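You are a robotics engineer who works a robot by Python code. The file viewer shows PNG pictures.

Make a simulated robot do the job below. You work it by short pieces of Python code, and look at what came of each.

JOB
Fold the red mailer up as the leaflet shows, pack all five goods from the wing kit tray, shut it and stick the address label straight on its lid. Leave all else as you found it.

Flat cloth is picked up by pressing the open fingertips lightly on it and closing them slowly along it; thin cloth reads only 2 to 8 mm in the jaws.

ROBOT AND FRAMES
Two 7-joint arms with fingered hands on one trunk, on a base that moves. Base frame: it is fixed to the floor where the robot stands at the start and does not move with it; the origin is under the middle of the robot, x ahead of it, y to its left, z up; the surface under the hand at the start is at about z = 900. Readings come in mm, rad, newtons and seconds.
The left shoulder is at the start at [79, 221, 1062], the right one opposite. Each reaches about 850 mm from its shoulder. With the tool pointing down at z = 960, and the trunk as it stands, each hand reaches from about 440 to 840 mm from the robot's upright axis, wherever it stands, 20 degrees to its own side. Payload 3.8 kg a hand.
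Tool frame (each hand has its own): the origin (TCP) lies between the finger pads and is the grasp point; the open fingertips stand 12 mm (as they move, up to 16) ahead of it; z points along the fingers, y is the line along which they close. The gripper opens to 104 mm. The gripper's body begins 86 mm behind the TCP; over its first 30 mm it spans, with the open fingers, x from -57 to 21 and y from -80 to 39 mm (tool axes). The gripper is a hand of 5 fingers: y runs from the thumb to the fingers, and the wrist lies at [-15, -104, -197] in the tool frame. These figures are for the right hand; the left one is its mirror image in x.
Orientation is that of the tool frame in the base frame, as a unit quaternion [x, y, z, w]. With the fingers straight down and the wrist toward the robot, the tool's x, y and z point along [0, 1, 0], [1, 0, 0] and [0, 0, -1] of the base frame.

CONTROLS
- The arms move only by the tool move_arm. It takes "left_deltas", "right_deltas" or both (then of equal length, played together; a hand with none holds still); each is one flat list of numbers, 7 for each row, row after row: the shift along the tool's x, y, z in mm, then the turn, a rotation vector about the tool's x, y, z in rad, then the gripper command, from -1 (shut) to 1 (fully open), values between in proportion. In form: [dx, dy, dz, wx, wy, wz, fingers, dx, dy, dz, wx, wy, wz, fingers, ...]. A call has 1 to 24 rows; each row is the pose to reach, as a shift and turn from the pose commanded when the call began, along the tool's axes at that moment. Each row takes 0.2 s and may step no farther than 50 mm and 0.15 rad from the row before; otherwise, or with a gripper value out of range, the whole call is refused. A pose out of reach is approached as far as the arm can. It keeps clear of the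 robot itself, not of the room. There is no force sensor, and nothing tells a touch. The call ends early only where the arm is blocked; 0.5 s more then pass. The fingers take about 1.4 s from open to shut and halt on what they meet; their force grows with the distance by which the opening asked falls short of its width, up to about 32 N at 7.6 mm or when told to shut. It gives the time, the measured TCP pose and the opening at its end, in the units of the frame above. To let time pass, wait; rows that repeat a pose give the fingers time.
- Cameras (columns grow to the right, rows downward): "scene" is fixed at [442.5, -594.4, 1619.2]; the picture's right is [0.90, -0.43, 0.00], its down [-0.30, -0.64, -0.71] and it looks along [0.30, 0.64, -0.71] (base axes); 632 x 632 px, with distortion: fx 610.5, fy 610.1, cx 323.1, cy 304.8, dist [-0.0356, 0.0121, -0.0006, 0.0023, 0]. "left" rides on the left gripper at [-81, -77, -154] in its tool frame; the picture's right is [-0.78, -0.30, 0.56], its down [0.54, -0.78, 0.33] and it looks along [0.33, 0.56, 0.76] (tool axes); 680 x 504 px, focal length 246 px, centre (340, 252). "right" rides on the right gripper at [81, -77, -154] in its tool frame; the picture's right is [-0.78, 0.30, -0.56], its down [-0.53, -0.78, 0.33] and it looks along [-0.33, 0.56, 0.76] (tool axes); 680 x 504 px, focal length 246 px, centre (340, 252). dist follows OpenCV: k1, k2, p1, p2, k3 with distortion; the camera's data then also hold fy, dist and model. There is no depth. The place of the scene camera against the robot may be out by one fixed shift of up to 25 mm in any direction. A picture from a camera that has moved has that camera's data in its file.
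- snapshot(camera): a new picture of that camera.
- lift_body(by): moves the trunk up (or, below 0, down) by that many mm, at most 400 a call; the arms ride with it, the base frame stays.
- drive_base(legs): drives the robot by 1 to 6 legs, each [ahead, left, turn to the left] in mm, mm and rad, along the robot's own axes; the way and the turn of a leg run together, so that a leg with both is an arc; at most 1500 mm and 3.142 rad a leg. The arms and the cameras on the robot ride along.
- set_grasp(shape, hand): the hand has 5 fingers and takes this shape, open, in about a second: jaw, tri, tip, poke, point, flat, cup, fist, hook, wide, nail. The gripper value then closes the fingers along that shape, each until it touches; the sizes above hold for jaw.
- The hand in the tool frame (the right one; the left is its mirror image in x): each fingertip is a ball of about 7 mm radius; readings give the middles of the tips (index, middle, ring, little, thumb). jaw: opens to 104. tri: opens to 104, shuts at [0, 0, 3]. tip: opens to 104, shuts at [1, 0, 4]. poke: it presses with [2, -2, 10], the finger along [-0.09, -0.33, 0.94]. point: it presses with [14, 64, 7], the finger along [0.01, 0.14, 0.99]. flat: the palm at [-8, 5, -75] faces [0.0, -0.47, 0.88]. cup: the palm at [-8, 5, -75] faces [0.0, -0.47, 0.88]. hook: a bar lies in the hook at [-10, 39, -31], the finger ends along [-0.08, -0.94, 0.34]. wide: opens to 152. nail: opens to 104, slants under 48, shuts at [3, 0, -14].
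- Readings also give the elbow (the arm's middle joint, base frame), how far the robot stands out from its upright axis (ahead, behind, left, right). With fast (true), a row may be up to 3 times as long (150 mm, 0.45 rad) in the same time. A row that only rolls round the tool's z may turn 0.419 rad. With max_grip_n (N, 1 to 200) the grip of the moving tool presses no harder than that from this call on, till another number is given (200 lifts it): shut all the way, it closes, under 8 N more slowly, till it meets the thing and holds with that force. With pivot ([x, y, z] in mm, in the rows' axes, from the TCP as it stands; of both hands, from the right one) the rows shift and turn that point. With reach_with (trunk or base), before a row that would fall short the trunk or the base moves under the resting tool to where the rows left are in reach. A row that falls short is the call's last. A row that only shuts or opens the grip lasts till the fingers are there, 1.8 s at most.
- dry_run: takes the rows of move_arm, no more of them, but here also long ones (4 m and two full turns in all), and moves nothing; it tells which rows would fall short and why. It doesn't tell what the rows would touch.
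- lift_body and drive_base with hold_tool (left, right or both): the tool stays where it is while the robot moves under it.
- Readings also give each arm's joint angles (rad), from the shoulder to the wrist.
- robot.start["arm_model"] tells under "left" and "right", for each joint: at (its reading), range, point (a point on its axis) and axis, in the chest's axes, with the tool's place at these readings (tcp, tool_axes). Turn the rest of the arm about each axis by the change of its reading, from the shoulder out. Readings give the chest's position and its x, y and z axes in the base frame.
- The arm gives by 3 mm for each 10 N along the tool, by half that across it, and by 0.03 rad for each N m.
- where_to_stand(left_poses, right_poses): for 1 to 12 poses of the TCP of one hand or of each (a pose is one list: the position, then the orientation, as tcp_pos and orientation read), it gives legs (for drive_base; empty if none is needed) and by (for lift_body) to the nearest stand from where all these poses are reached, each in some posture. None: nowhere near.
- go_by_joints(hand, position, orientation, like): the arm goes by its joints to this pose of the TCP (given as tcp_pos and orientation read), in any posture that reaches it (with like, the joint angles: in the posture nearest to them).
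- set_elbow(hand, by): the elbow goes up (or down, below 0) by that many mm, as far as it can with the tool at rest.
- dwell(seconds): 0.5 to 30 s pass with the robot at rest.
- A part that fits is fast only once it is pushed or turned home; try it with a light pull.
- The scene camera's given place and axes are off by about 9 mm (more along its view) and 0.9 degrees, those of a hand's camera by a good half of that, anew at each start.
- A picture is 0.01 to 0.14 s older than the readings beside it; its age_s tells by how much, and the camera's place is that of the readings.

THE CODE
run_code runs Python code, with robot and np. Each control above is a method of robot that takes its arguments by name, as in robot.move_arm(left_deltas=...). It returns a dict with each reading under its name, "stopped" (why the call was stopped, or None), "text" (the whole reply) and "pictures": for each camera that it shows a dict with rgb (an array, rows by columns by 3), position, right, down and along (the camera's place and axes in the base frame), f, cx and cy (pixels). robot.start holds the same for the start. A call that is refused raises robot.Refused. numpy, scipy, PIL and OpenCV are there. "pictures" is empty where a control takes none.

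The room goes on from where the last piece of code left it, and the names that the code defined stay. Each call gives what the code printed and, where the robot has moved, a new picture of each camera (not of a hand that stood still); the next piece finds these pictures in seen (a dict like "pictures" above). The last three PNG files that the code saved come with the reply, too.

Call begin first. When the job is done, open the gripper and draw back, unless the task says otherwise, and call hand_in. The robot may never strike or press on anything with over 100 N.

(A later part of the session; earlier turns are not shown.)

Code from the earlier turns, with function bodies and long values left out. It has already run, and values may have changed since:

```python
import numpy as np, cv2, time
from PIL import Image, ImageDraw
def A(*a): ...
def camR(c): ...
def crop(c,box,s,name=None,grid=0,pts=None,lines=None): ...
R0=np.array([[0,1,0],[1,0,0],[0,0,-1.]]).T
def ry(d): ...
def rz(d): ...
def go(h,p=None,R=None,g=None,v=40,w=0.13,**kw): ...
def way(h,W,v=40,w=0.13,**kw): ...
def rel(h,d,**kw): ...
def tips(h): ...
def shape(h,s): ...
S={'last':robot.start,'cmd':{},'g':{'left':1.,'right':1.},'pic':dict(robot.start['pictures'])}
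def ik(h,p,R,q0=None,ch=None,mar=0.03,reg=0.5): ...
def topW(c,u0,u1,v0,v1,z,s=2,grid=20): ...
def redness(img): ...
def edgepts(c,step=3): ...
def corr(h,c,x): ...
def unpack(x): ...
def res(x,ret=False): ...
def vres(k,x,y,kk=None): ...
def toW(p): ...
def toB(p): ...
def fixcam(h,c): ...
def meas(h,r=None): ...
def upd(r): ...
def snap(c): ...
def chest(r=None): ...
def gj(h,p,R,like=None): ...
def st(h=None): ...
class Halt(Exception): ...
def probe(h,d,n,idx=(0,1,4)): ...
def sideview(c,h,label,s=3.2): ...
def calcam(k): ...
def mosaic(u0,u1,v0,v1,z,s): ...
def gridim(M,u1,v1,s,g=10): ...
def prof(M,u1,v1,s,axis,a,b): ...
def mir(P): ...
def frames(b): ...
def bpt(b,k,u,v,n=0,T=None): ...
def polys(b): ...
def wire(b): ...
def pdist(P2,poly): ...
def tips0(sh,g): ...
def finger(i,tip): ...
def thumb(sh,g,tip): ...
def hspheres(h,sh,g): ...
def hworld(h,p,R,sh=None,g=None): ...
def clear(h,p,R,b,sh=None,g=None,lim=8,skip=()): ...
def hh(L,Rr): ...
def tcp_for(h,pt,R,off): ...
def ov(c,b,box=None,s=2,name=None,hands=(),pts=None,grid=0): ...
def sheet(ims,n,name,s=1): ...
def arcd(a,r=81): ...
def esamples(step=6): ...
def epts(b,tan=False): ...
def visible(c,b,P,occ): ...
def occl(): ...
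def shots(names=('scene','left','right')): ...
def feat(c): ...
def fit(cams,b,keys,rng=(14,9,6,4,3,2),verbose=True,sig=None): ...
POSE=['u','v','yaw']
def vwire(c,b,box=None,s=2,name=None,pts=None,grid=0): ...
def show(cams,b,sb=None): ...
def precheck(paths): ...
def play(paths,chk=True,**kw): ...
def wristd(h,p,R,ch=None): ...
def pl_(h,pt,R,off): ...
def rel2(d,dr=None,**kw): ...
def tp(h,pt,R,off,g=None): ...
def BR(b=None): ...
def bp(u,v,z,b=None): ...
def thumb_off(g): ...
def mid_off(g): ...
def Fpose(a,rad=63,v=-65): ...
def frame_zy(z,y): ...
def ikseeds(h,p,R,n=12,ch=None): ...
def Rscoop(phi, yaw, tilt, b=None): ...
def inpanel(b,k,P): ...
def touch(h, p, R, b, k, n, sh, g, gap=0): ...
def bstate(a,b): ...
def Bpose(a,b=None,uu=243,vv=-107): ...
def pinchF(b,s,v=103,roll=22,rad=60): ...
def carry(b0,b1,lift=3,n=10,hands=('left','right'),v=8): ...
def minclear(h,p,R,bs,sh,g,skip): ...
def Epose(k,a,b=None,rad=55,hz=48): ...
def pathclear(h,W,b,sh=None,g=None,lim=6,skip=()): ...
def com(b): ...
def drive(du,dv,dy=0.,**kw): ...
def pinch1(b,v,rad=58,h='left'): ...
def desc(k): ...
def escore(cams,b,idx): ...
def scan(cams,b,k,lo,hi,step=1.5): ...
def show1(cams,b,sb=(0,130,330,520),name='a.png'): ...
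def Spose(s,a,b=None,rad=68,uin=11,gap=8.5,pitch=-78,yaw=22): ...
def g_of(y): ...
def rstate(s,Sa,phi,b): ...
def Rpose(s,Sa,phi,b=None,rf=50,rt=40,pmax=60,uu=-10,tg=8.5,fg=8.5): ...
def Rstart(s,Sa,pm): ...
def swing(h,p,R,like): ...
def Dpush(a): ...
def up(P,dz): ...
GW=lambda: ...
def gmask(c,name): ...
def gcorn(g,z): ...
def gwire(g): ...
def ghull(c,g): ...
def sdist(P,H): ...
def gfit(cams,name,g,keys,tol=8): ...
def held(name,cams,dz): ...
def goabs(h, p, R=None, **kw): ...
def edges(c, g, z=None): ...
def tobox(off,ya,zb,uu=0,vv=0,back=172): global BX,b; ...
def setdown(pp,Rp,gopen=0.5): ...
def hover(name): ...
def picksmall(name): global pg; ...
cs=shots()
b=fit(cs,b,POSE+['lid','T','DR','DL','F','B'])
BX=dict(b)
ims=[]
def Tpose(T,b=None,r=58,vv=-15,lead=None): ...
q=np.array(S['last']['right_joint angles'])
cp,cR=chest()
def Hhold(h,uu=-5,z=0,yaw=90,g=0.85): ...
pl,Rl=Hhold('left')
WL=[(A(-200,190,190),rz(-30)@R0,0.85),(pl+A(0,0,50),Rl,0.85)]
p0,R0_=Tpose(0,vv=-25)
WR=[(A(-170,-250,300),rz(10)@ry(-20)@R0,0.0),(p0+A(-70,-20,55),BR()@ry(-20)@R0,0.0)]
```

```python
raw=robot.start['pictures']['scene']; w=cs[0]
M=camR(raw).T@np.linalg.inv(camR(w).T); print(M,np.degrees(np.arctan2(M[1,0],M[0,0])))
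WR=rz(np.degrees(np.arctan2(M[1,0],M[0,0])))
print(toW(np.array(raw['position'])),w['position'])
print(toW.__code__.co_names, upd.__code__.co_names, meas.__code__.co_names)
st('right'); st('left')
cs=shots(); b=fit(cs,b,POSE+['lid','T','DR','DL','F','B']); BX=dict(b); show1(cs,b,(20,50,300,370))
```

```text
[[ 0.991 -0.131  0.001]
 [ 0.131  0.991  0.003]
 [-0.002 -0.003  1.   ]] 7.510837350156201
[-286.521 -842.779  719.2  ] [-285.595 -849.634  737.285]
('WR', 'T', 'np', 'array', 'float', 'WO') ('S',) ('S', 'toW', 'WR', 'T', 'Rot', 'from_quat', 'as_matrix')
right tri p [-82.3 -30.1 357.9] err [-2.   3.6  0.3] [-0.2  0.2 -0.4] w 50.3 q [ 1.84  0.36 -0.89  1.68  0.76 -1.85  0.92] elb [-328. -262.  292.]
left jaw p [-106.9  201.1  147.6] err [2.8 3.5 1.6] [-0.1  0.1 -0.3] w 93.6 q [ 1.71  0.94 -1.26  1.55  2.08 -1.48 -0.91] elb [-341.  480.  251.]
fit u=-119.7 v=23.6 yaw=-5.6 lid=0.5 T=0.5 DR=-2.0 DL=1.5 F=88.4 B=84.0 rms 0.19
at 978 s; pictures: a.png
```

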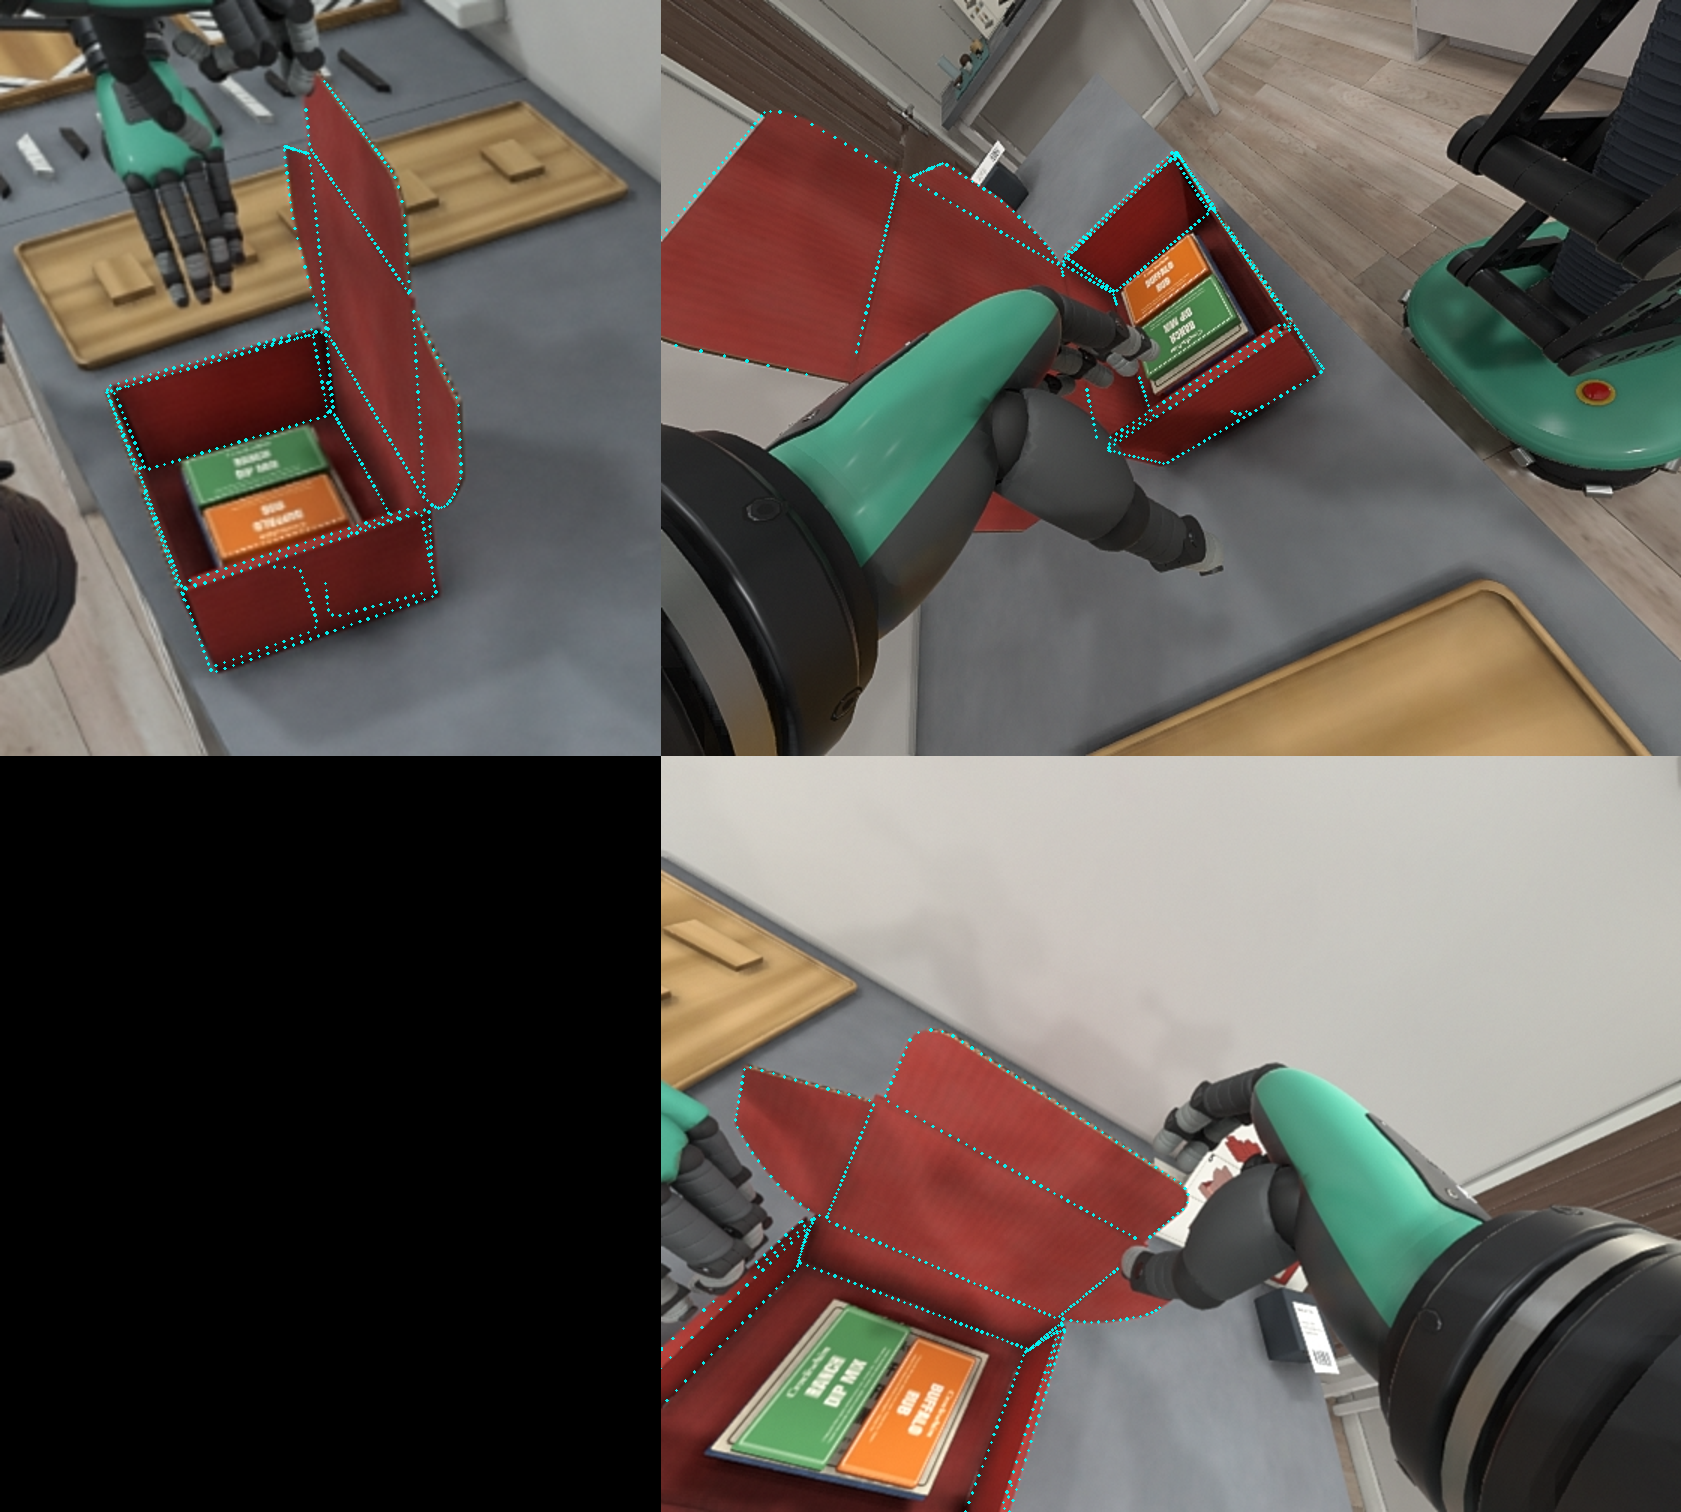

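```python
WR=rz(7.11); WR_SAVE=WR.copy()
print(toW(A(-3.1,261.1,1147.9)))
st('right'); st('left')
cs=shots(); b=fit(cs,dict(b,F=86.5,B=86,lid=-1.5),POSE+['lid','T','DR','DL','F','B']); BX=dict(b)
pl,Rl=Hhold('left'); print(pl,S['cmd']['left'][0])
print(tips('left').round(1), (tips('left')-bp(0,0,0))@BR())
```

```text
[-616.902   59.313  247.9  ]
right tri p [-82.1 -30.7 357.9] err [-1.8  3.   0.3] [-0.2  0.2  0. ] w 50.3 q [ 1.84  0.36 -0.89  1.68  0.76 -1.85  0.92] elb [-327. -264.  292.]
left jaw p [-108.3  200.3  147.6] err [1.4 2.7 1.6] [-0.1  0.1  0.1] w 93.6 q [ 1.71  0.94 -1.26  1.55  2.08 -1.48 -0.91] elb [-345.  477.  251.]
fit u=-120.3 v=22.8 yaw=-5.2 lid=0.7 T=0.5 DR=-2.1 DL=1.5 F=88.6 B=83.7 rms 0.19
[-111.755  199.386   96.   ] [-109.694  197.623  146.   ]
[[-118.9  146.1  143.9]
 [-102.3  143.1  143.4]
 [ -85.6  142.2  147.1]
 [ -70.9  144.1  164.5]
 [-104.   255.9  145.2]] [[ -9.752 122.848 143.92 ]
 [  7.051 121.389 143.388]
 [ 23.757 122.038 147.053]
 [ 38.185 125.209 164.518]
 [ -4.926 233.563 145.192]]
at 978 s; pictures: none, as the robot has not moved
```

```python
pl2=pl+A(0,-1,0)
go('left',pl2+A(0,0,8),Rl,v=15); go('left',pl2,v=4); st('left'); probe('left',(0,0,-2),3)
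p0,Rt=Tpose(0,vv=-25)
Wr=[(p0+A(0,0,50),Rt,-0.2),(p0,Rt,-0.2)]
print(pathclear('right',Wr,BX,'tri',lim=15))
way('right',Wr,v=15); st('right')
cs=shots(); b=fit(cs,b,POSE+['lid','T']); show1(cs,b,(20,50,300,370))
T_=frames(b)['T']; print(((tips('right')-T_[1])@T_[0]).round(1))
```

```text
left jaw p [-111.   200.9   95.4] err [ 0.8  2.5 -0.6] [-0.1  0.1  0.1] w 94.0 q [ 1.61  0.98 -1.28  1.6   2.04 -1.39 -0.95] elb [-353.  487.  228.]
[-111.8  198.4   94. ] err [0.2 1.3 1.4] [-0.2  0.   0. ] fk [-1.3  1.2  0.2] [[-5.7, 55.0, 3.8], [11.1, 55.8, 2.9], [-0.6, -55.7, 2.3]]
[-111.8  198.4   92. ] err [0.4 1.2 3. ] [-0.7 -0.   0.1] fk [-0.9  0.8  2.5] [[-5.7, 55.0, 3.8], [10.2, 56.1, 4.3], [-0.6, -55.7, 2.3]]
[-111.8  198.4   90. ] err [0.9 0.1 4.2] [-1.  -0.1  0. ] fk [-0.3  1.1  4.6] [[-4.1, 55.2, 4.3], [11.0, 55.3, 3.8], [-0.6, -55.7, 2.3]]
{}
right tri p [ -9.3 -10.9 302. ] err [ 0.7  1.4 -0.4] [ 0.1 -0.2  0.3] w 41.5 q [ 1.89  0.17 -1.01  1.14  0.91 -1.72  0.77] elb [-318. -210.  310.]
fit u=-119.1 v=22.1 yaw=-5.4 lid=0.9 T=0.7 rms 0.17
[[381.8 -14.1 -30.7]
 [381.3 -30.6 -30.9]
 [435.9 -48.2  10.7]
 [441.6 -59.   13.3]
 [375.9 -23.1  25.4]]
at 986 s; pictures: scene, right, left, a.png
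```

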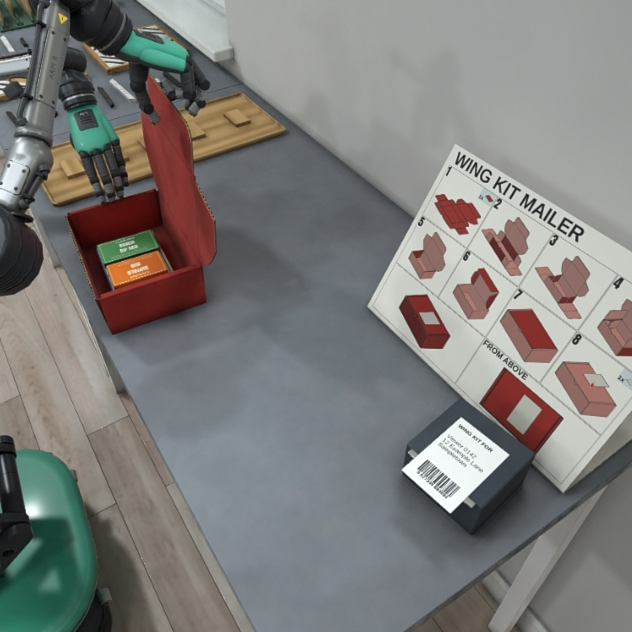

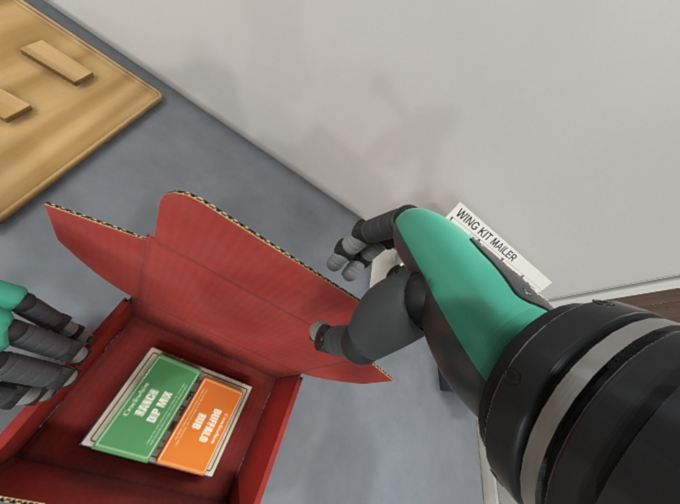

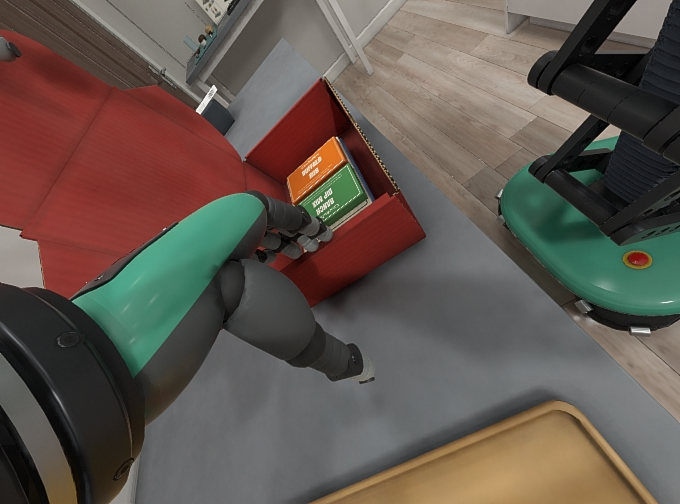

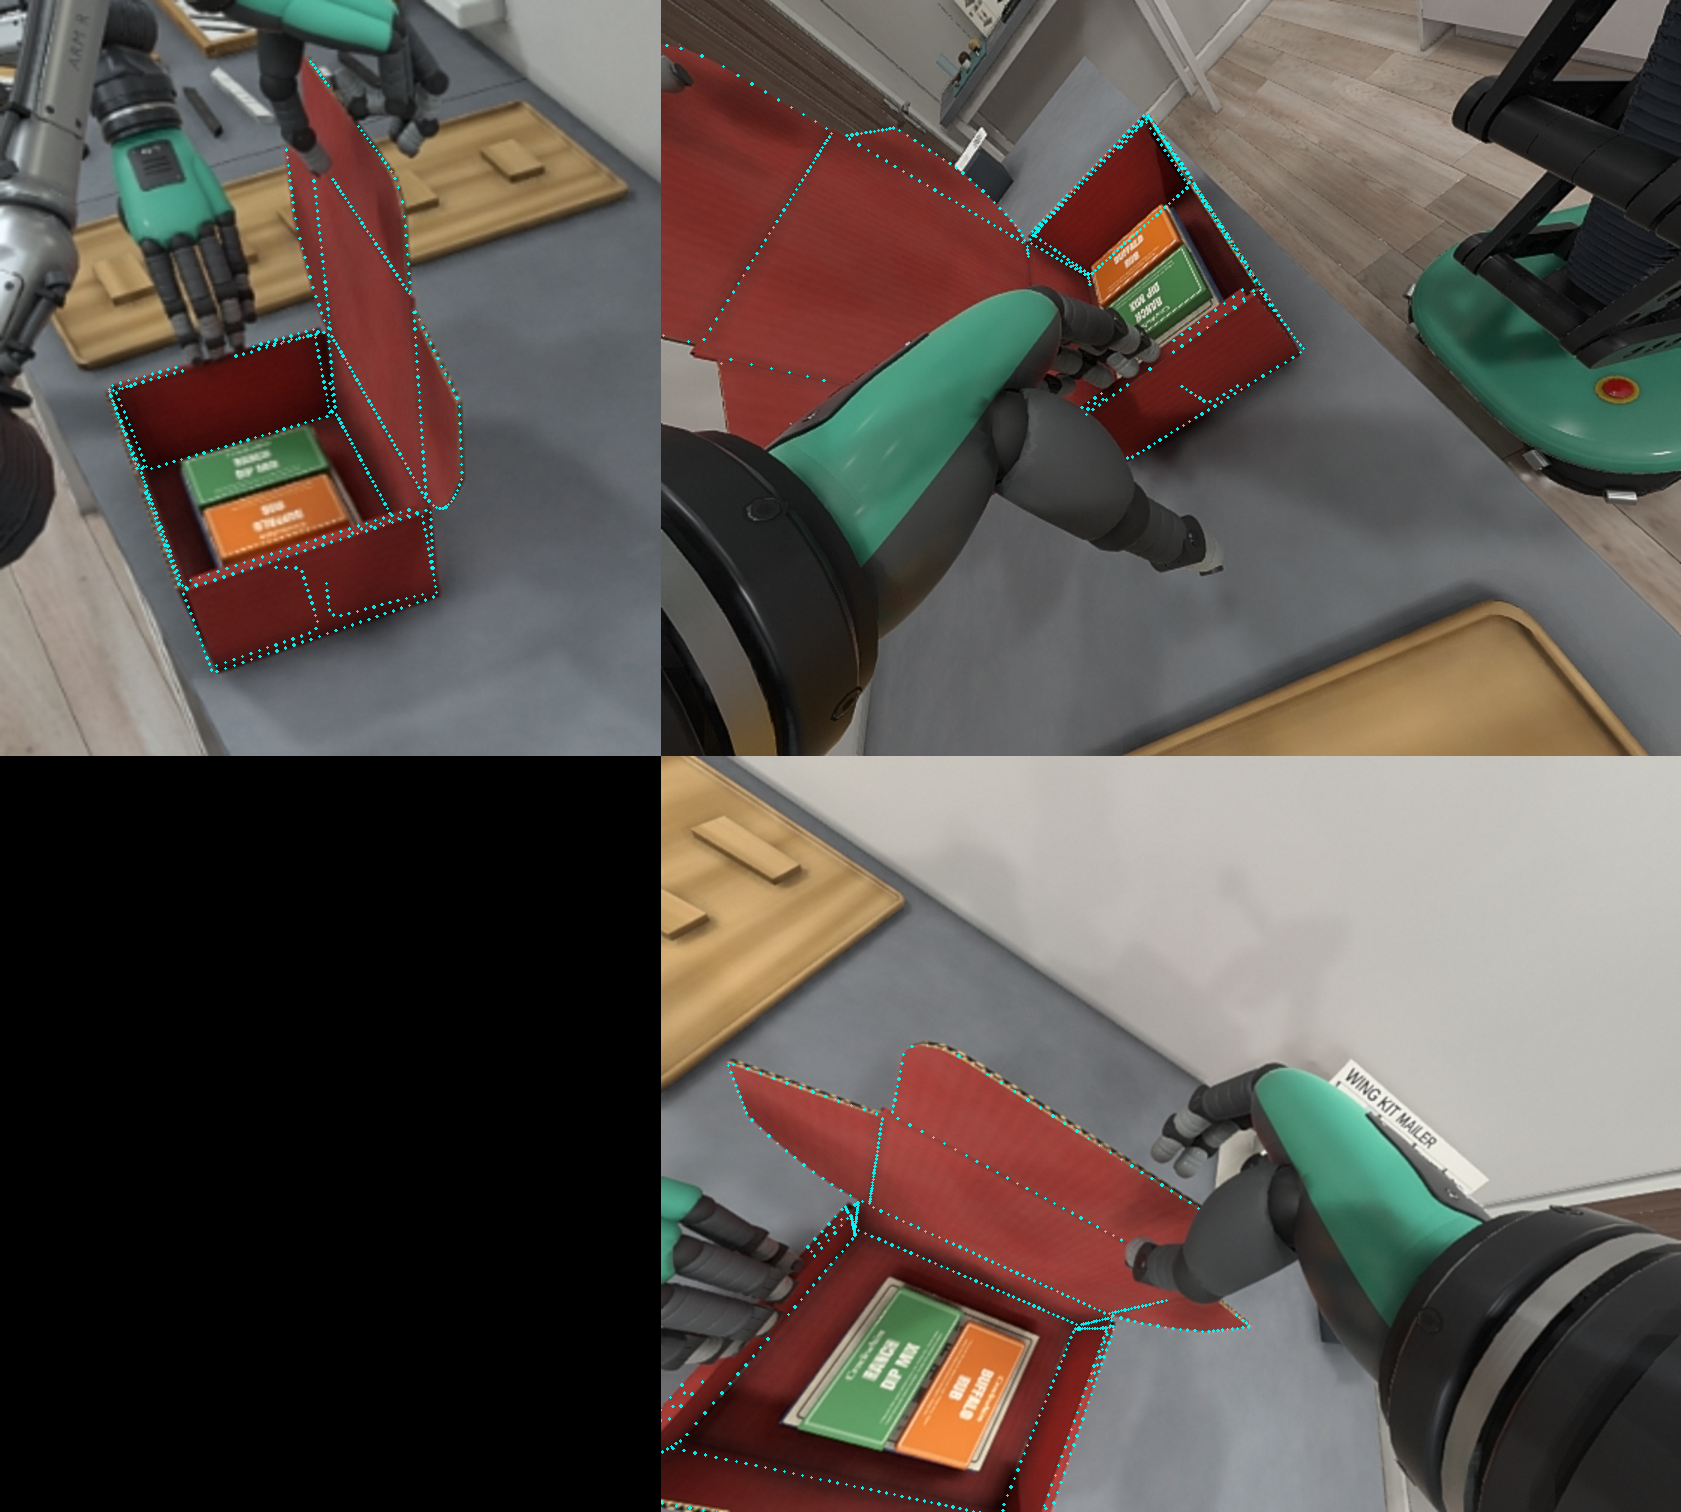

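```python
rel('left',(0,0,-1.5))
BX=dict(b,T=0)
go('right',g=-1,max_grip_n=200); upd(robot.dwell(seconds=0.8)); print(S['last']['right_width'],S['last']['right_fingertips'])
def Tp2(T):
    p,R=Tpose(T,vv=-25); return p-A(0,0,np.interp(T,[0,10,35,70],[0,3,4,1])),R
way('right',[Tp2(t) for t in [5,10,15,20,27,35]],v=4); st('right'); st('left')
cs=shots(); b=scan(cs,b,'lid',-15,20); b=scan(cs,b,'T',-10,60); b=fit(cs,b,['lid','T']); b=fit(cs,b,POSE+['lid','T','B']); show1(cs,b,(20,50,300,370))
T_=frames(b)['T']; print(((tips('right')-T_[1])@T_[0]).round(1))
```

```text
0.0 [[9.4, 3.8, 5.3], [-8.9, 3.6, 2.6], [-25.6, -3.4, -65.6], [-37.1, -5.2, -71.5], [-0.5, -6.9, 2.0]]
right tri p [-48.3  -6.3 298.3] err [-2.6  3.6  6.7] [ 0.2 -0.4  0.2] w 0.0 q [ 1.75  0.48 -1.16  1.91  0.45 -1.59  1.17] elb [-335. -295.  258.]
left jaw p [-112.4  199.3   94.1] err [-0.6  1.   5.6] [-1.3 -0.4  0.3] w 93.7 q [ 1.61  0.99 -1.29  1.61  2.06 -1.36 -0.96] elb [-357.  490.  229.]
scan lid 6.0 peak/median 3.7
scan T 18.5 peak/median 3.8
fit lid=5.6 T=18.6 rms 0.18
fit u=-118.2 v=22.7 yaw=-5.3 lid=4.9 T=18.5 B=84.5 rms 0.18
[[378.5 -13.3  -4.6]
 [377.7 -30.8  -6.2]
 [440.6 -48.2  26.4]
 [445.5 -59.7  30.1]
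 [376.4 -22.8   5. ]]
at 993 s; pictures: scene, right, a.png
```

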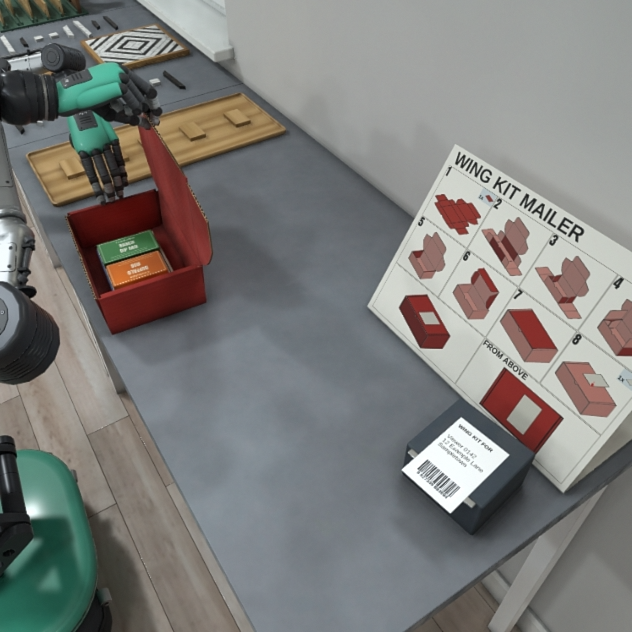

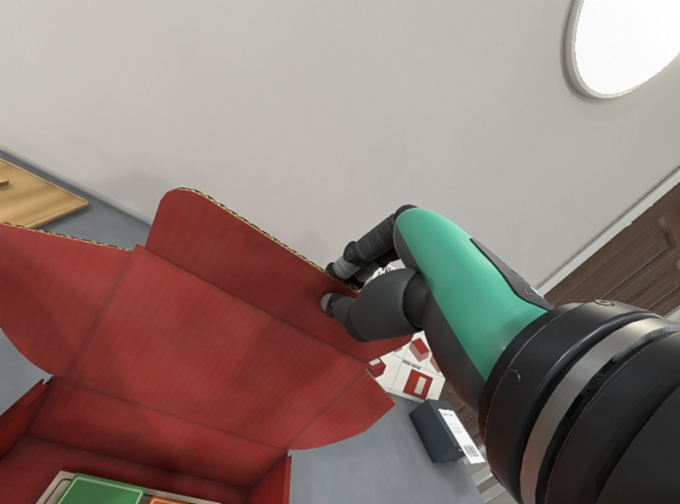

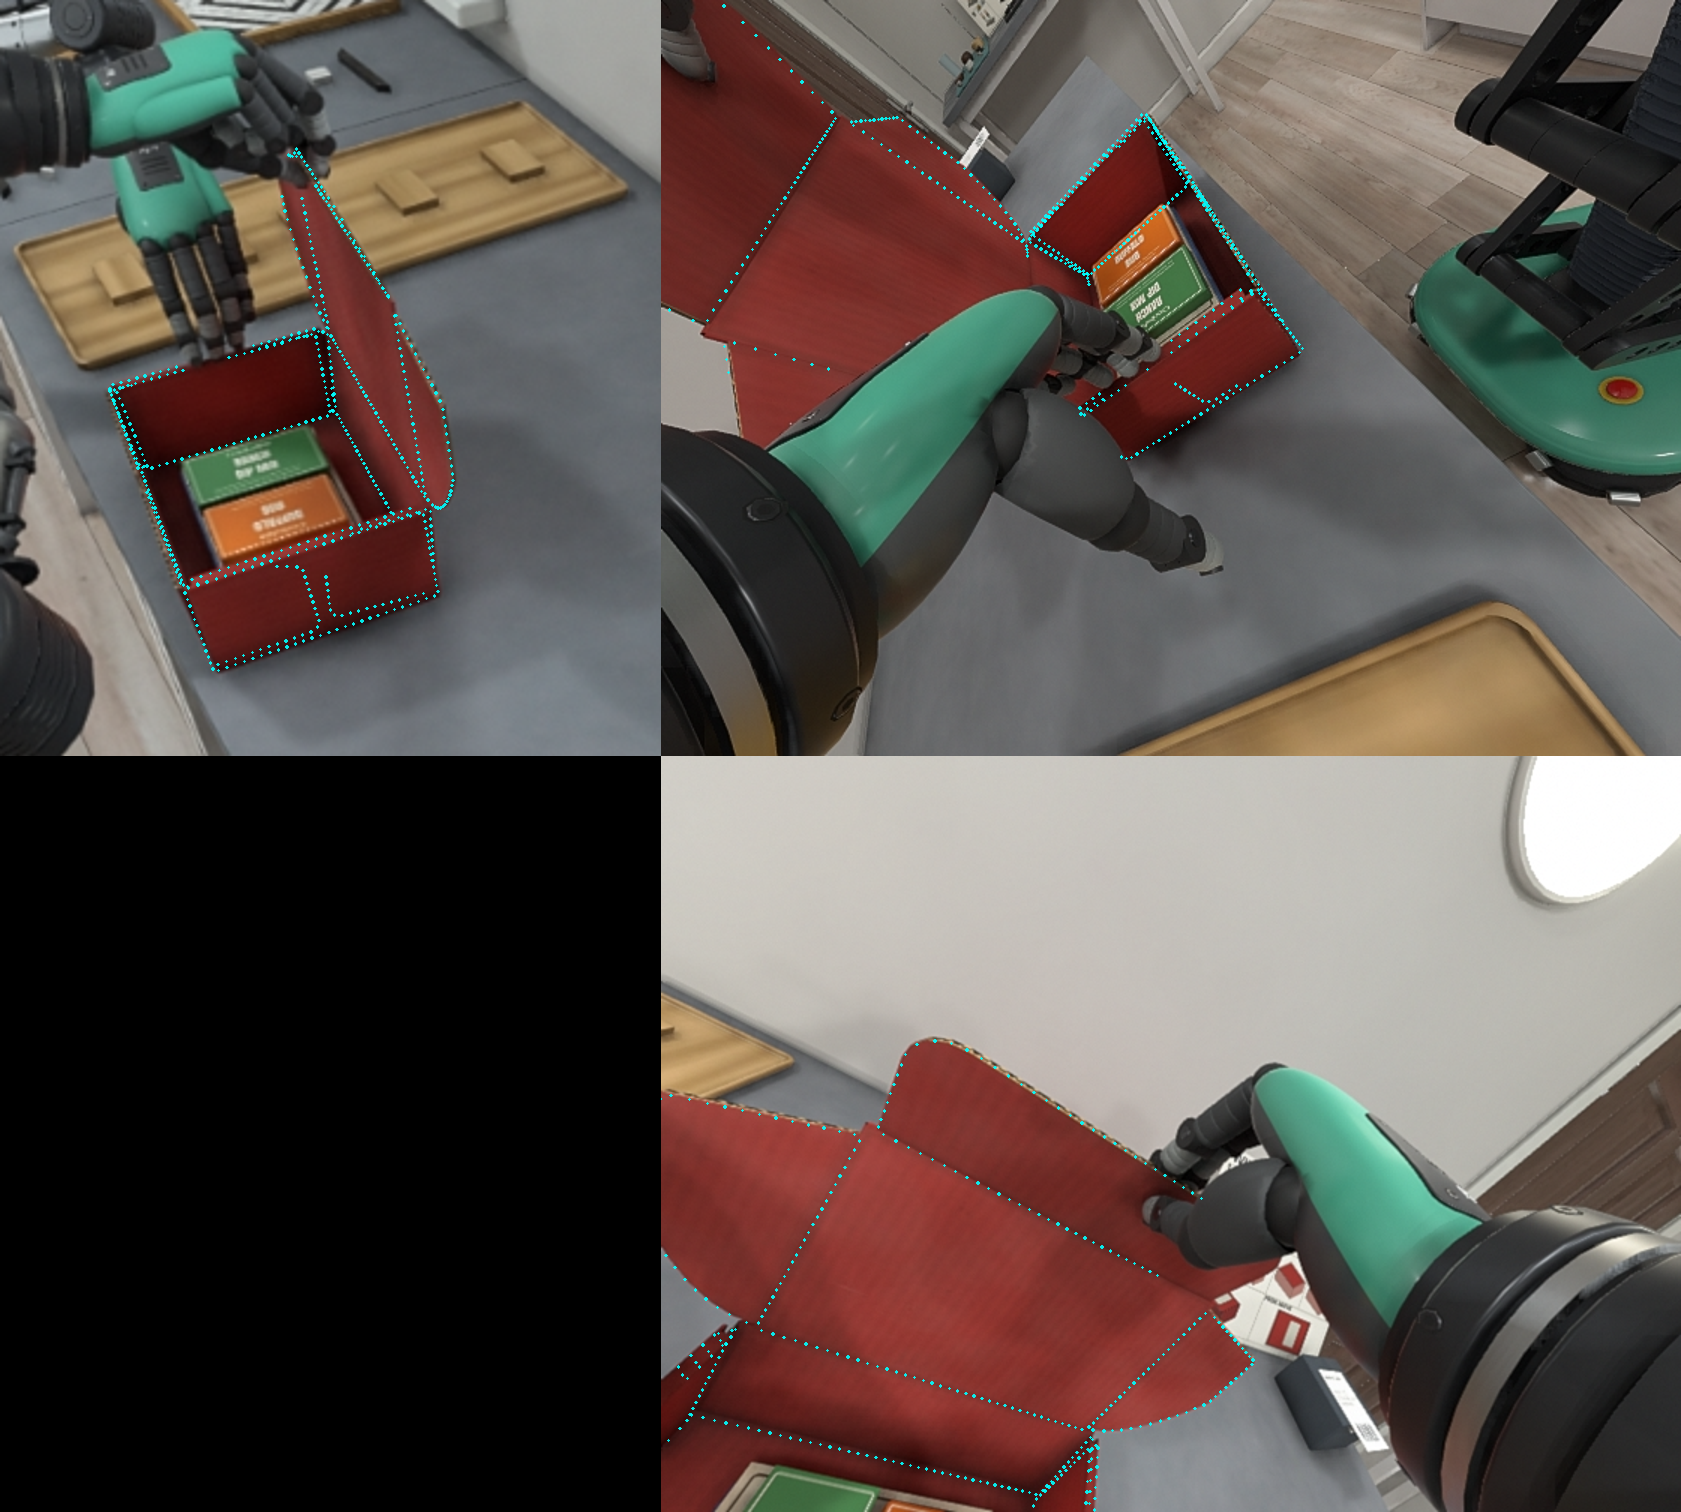

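```python
way('right',[Tp2(t) for t in [42,50,58,66]],v=4); st('right')
cs=shots(); b=scan(cs,b,'lid',-15,20); b=scan(cs,b,'T',20,90); b=fit(cs,b,['lid','T'])
if b['T']>45:
    way('right',[Tp2(t) for t in [74,82,92]],v=4); st('right')
    cs=shots(); b=scan(cs,b,'lid',-15,20); b=scan(cs,b,'T',40,110); b=fit(cs,b,['lid','T'])
b=fit(cs,b,POSE+['lid','T','B']); show1(cs,b,(20,50,300,370))
T_=frames(b)['T']; print(((tips('right')-T_[1])@T_[0]).round(1))
```

```text
right tri p [-71.3  -5.8 278.5] err [-2.6  1.9  6.5] [ 0.1 -0.6  0.2] w 0.0 q [ 1.64  0.57 -1.33  2.15 -0.02 -1.57  1.38] elb [-349. -316.  230.]
scan lid 3.0 peak/median 2.7
scan T 53.0 peak/median 2.6
fit lid=3.0 T=53.1 rms 0.18
right tri p [-79.8  -2.9 252.2] err [-2.9  4.   5.4] [-0.1 -0.8  0.3] w 0.0 q [ 1.56  0.6  -1.54  2.18 -0.49 -1.56  1.55] elb [-354. -323.  205.]
scan lid 1.5 peak/median 3.2
scan T 86.5 peak/median 3.2
fit lid=1.7 T=85.3 rms 0.18
fit u=-118.1 v=22.5 yaw=-5.3 lid=0.8 T=85.7 B=85.1 rms 0.18
[[375.9 -14.7  -4.8]
 [377.2 -29.4  -4.9]
 [446.6 -47.6  -7.2]
 [452.7 -59.2  -6.2]
 [379.5 -22.1   5.4]]
at 997 s; pictures: scene, right, a.png
```

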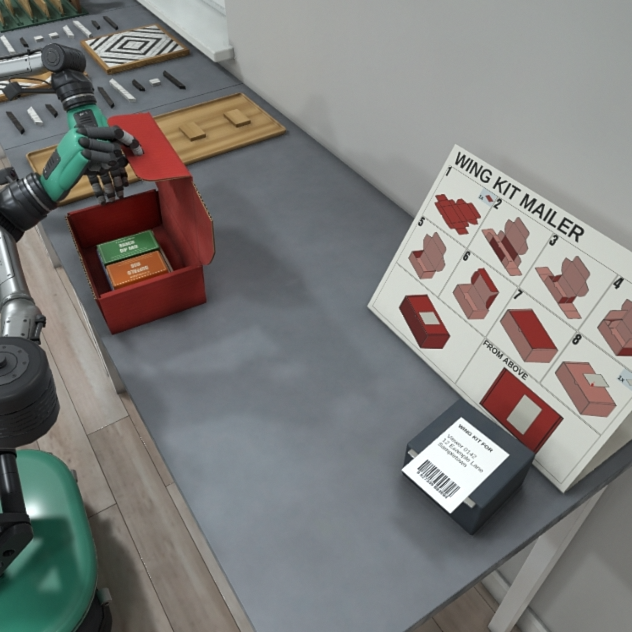

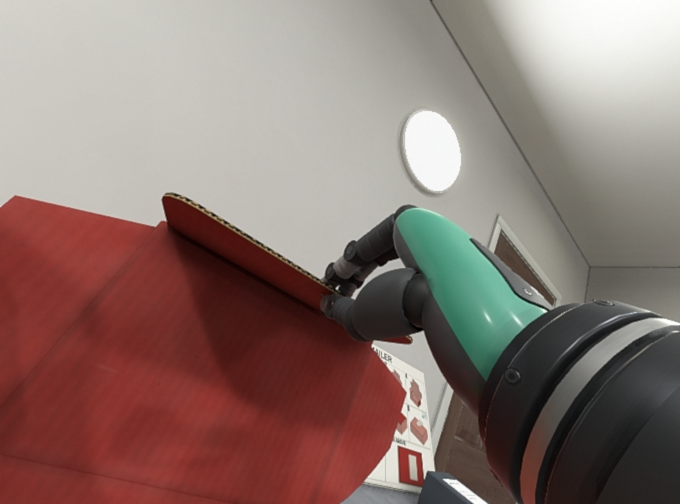

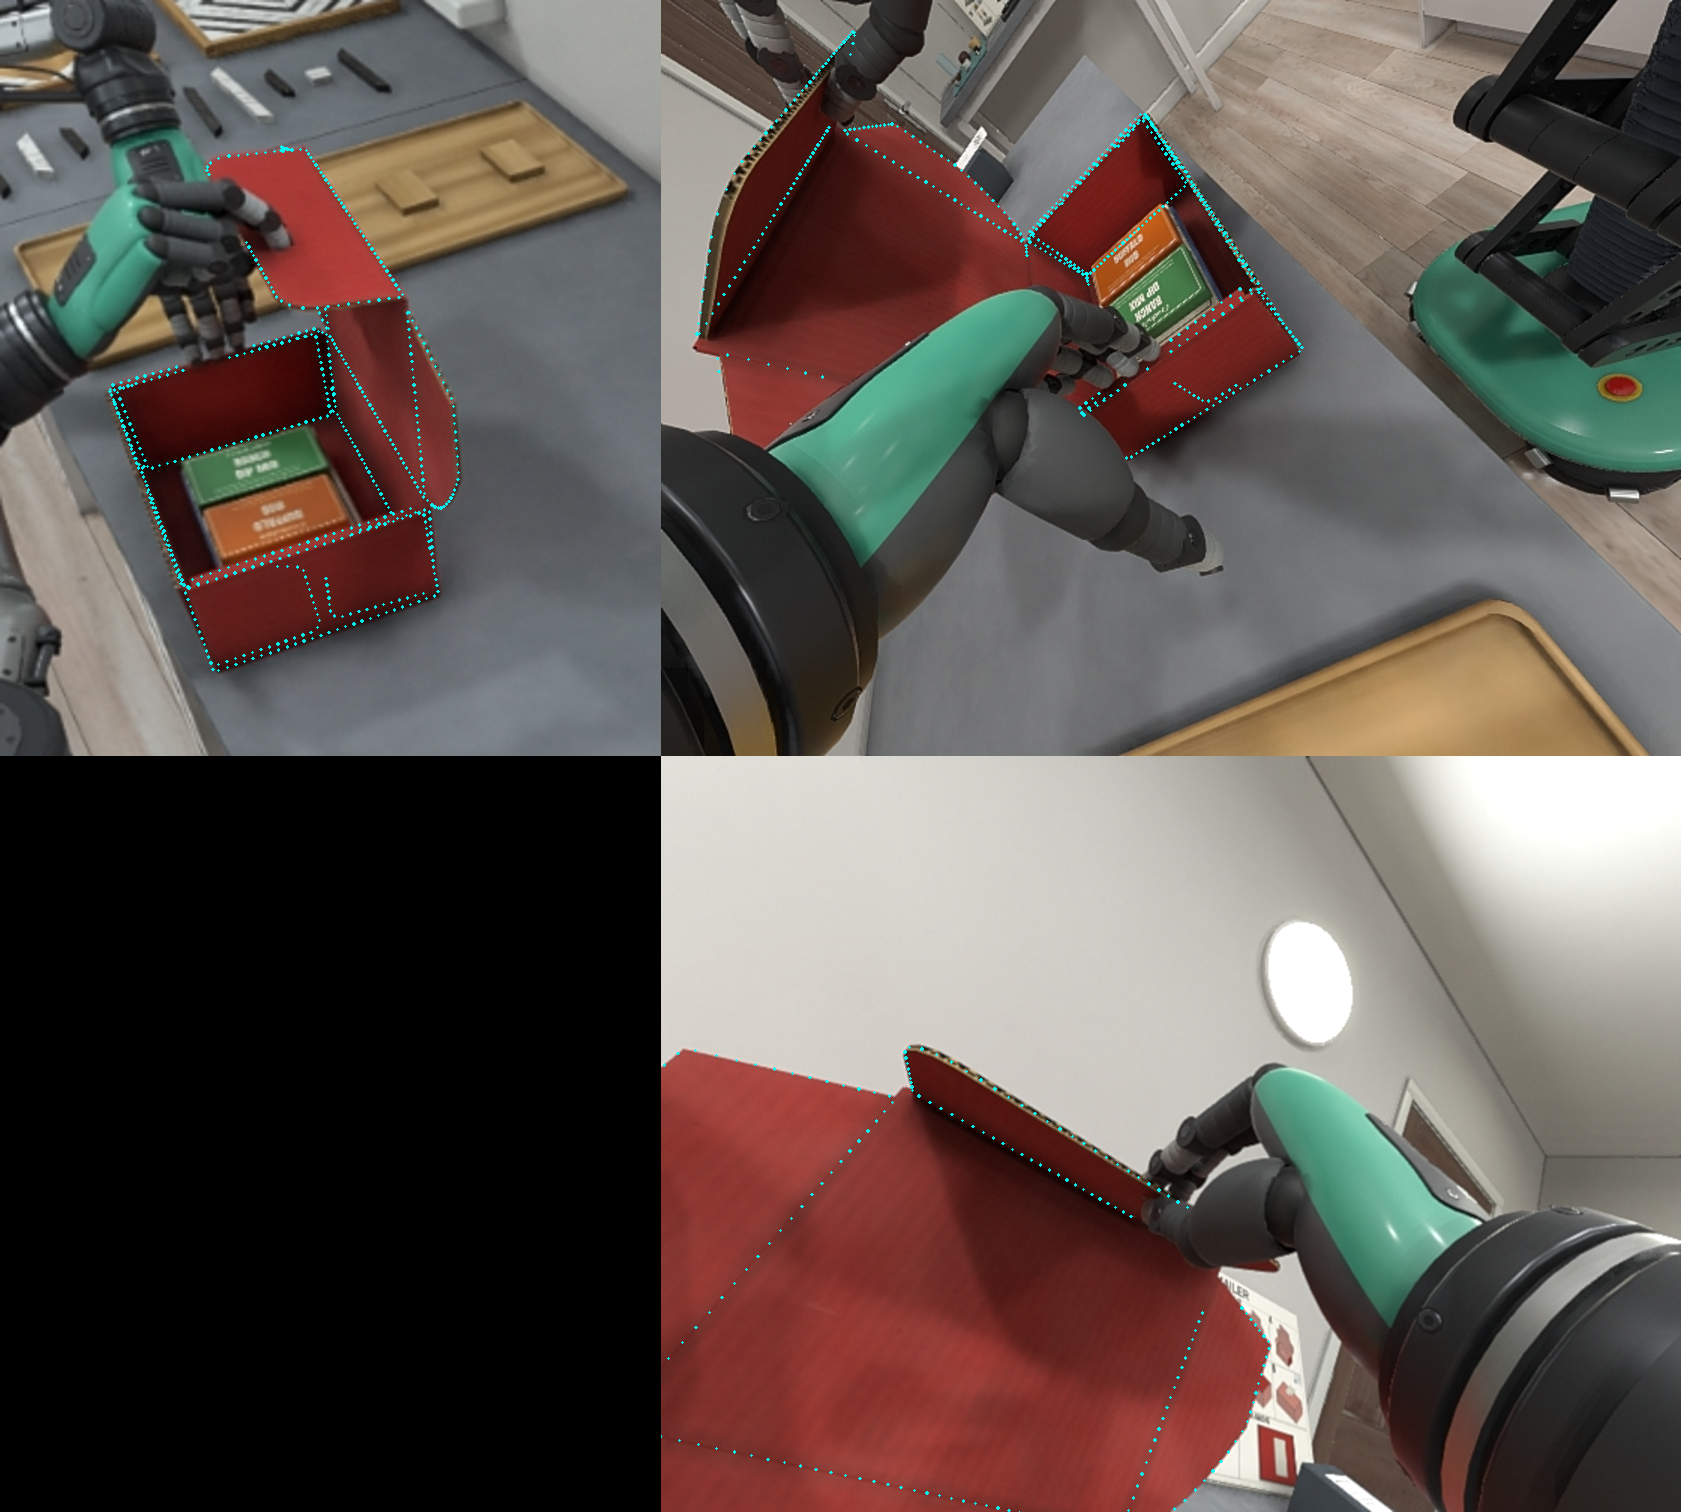

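```python
way('right',[Tp2(t) for t in [98]],v=4); upd(robot.dwell(seconds=1))
cs=shots(); b=fit(cs,dict(b,T=92),['lid','T'])
way('right',[Tpose(t,vv=-25,lead=0) for t in [88,78,68,60]],v=5); st('right')
go('right',g=-0.1); upd(robot.dwell(seconds=0.5))
p,R=S['cmd']['right']; go('right',p-R[:,2]*50,v=12); st('right')
cs=shots(); b=scan(cs,b,'T',20,110); b=fit(cs,b,['lid','T']); b=fit(cs,b,POSE+['lid','T','B','DL','DR']); show1(cs,b,(20,50,300,370))
```

```text
fit lid=0.7 T=92.4 rms 0.18
right tri p [-66.6  -6.  279. ] err [-1.2  2.   0.5] [-0.   0.1 -0.2] w 0.0 q [ 1.67  0.56 -1.32  2.12  0.06 -1.57  1.36] elb [-344. -317.  239.]
right tri p [-106.4   -1.6  306.3] err [-0.5  2.6 -1.2] [-0.1  0.  -0.2] w 46.5 q [ 1.7   0.55 -1.25  2.22  0.13 -1.7   1.31] elb [-347. -313.  248.]
scan T 54.5 peak/median 3.6
fit lid=0.1 T=56.4 rms 0.18
fit u=-118.3 v=21.6 yaw=-5.2 lid=1.3 T=56.3 B=84.3 DL=0.4(?1) DR=-0.9 rms 0.17
at 1006 s; pictures: scene, right, a.png
```

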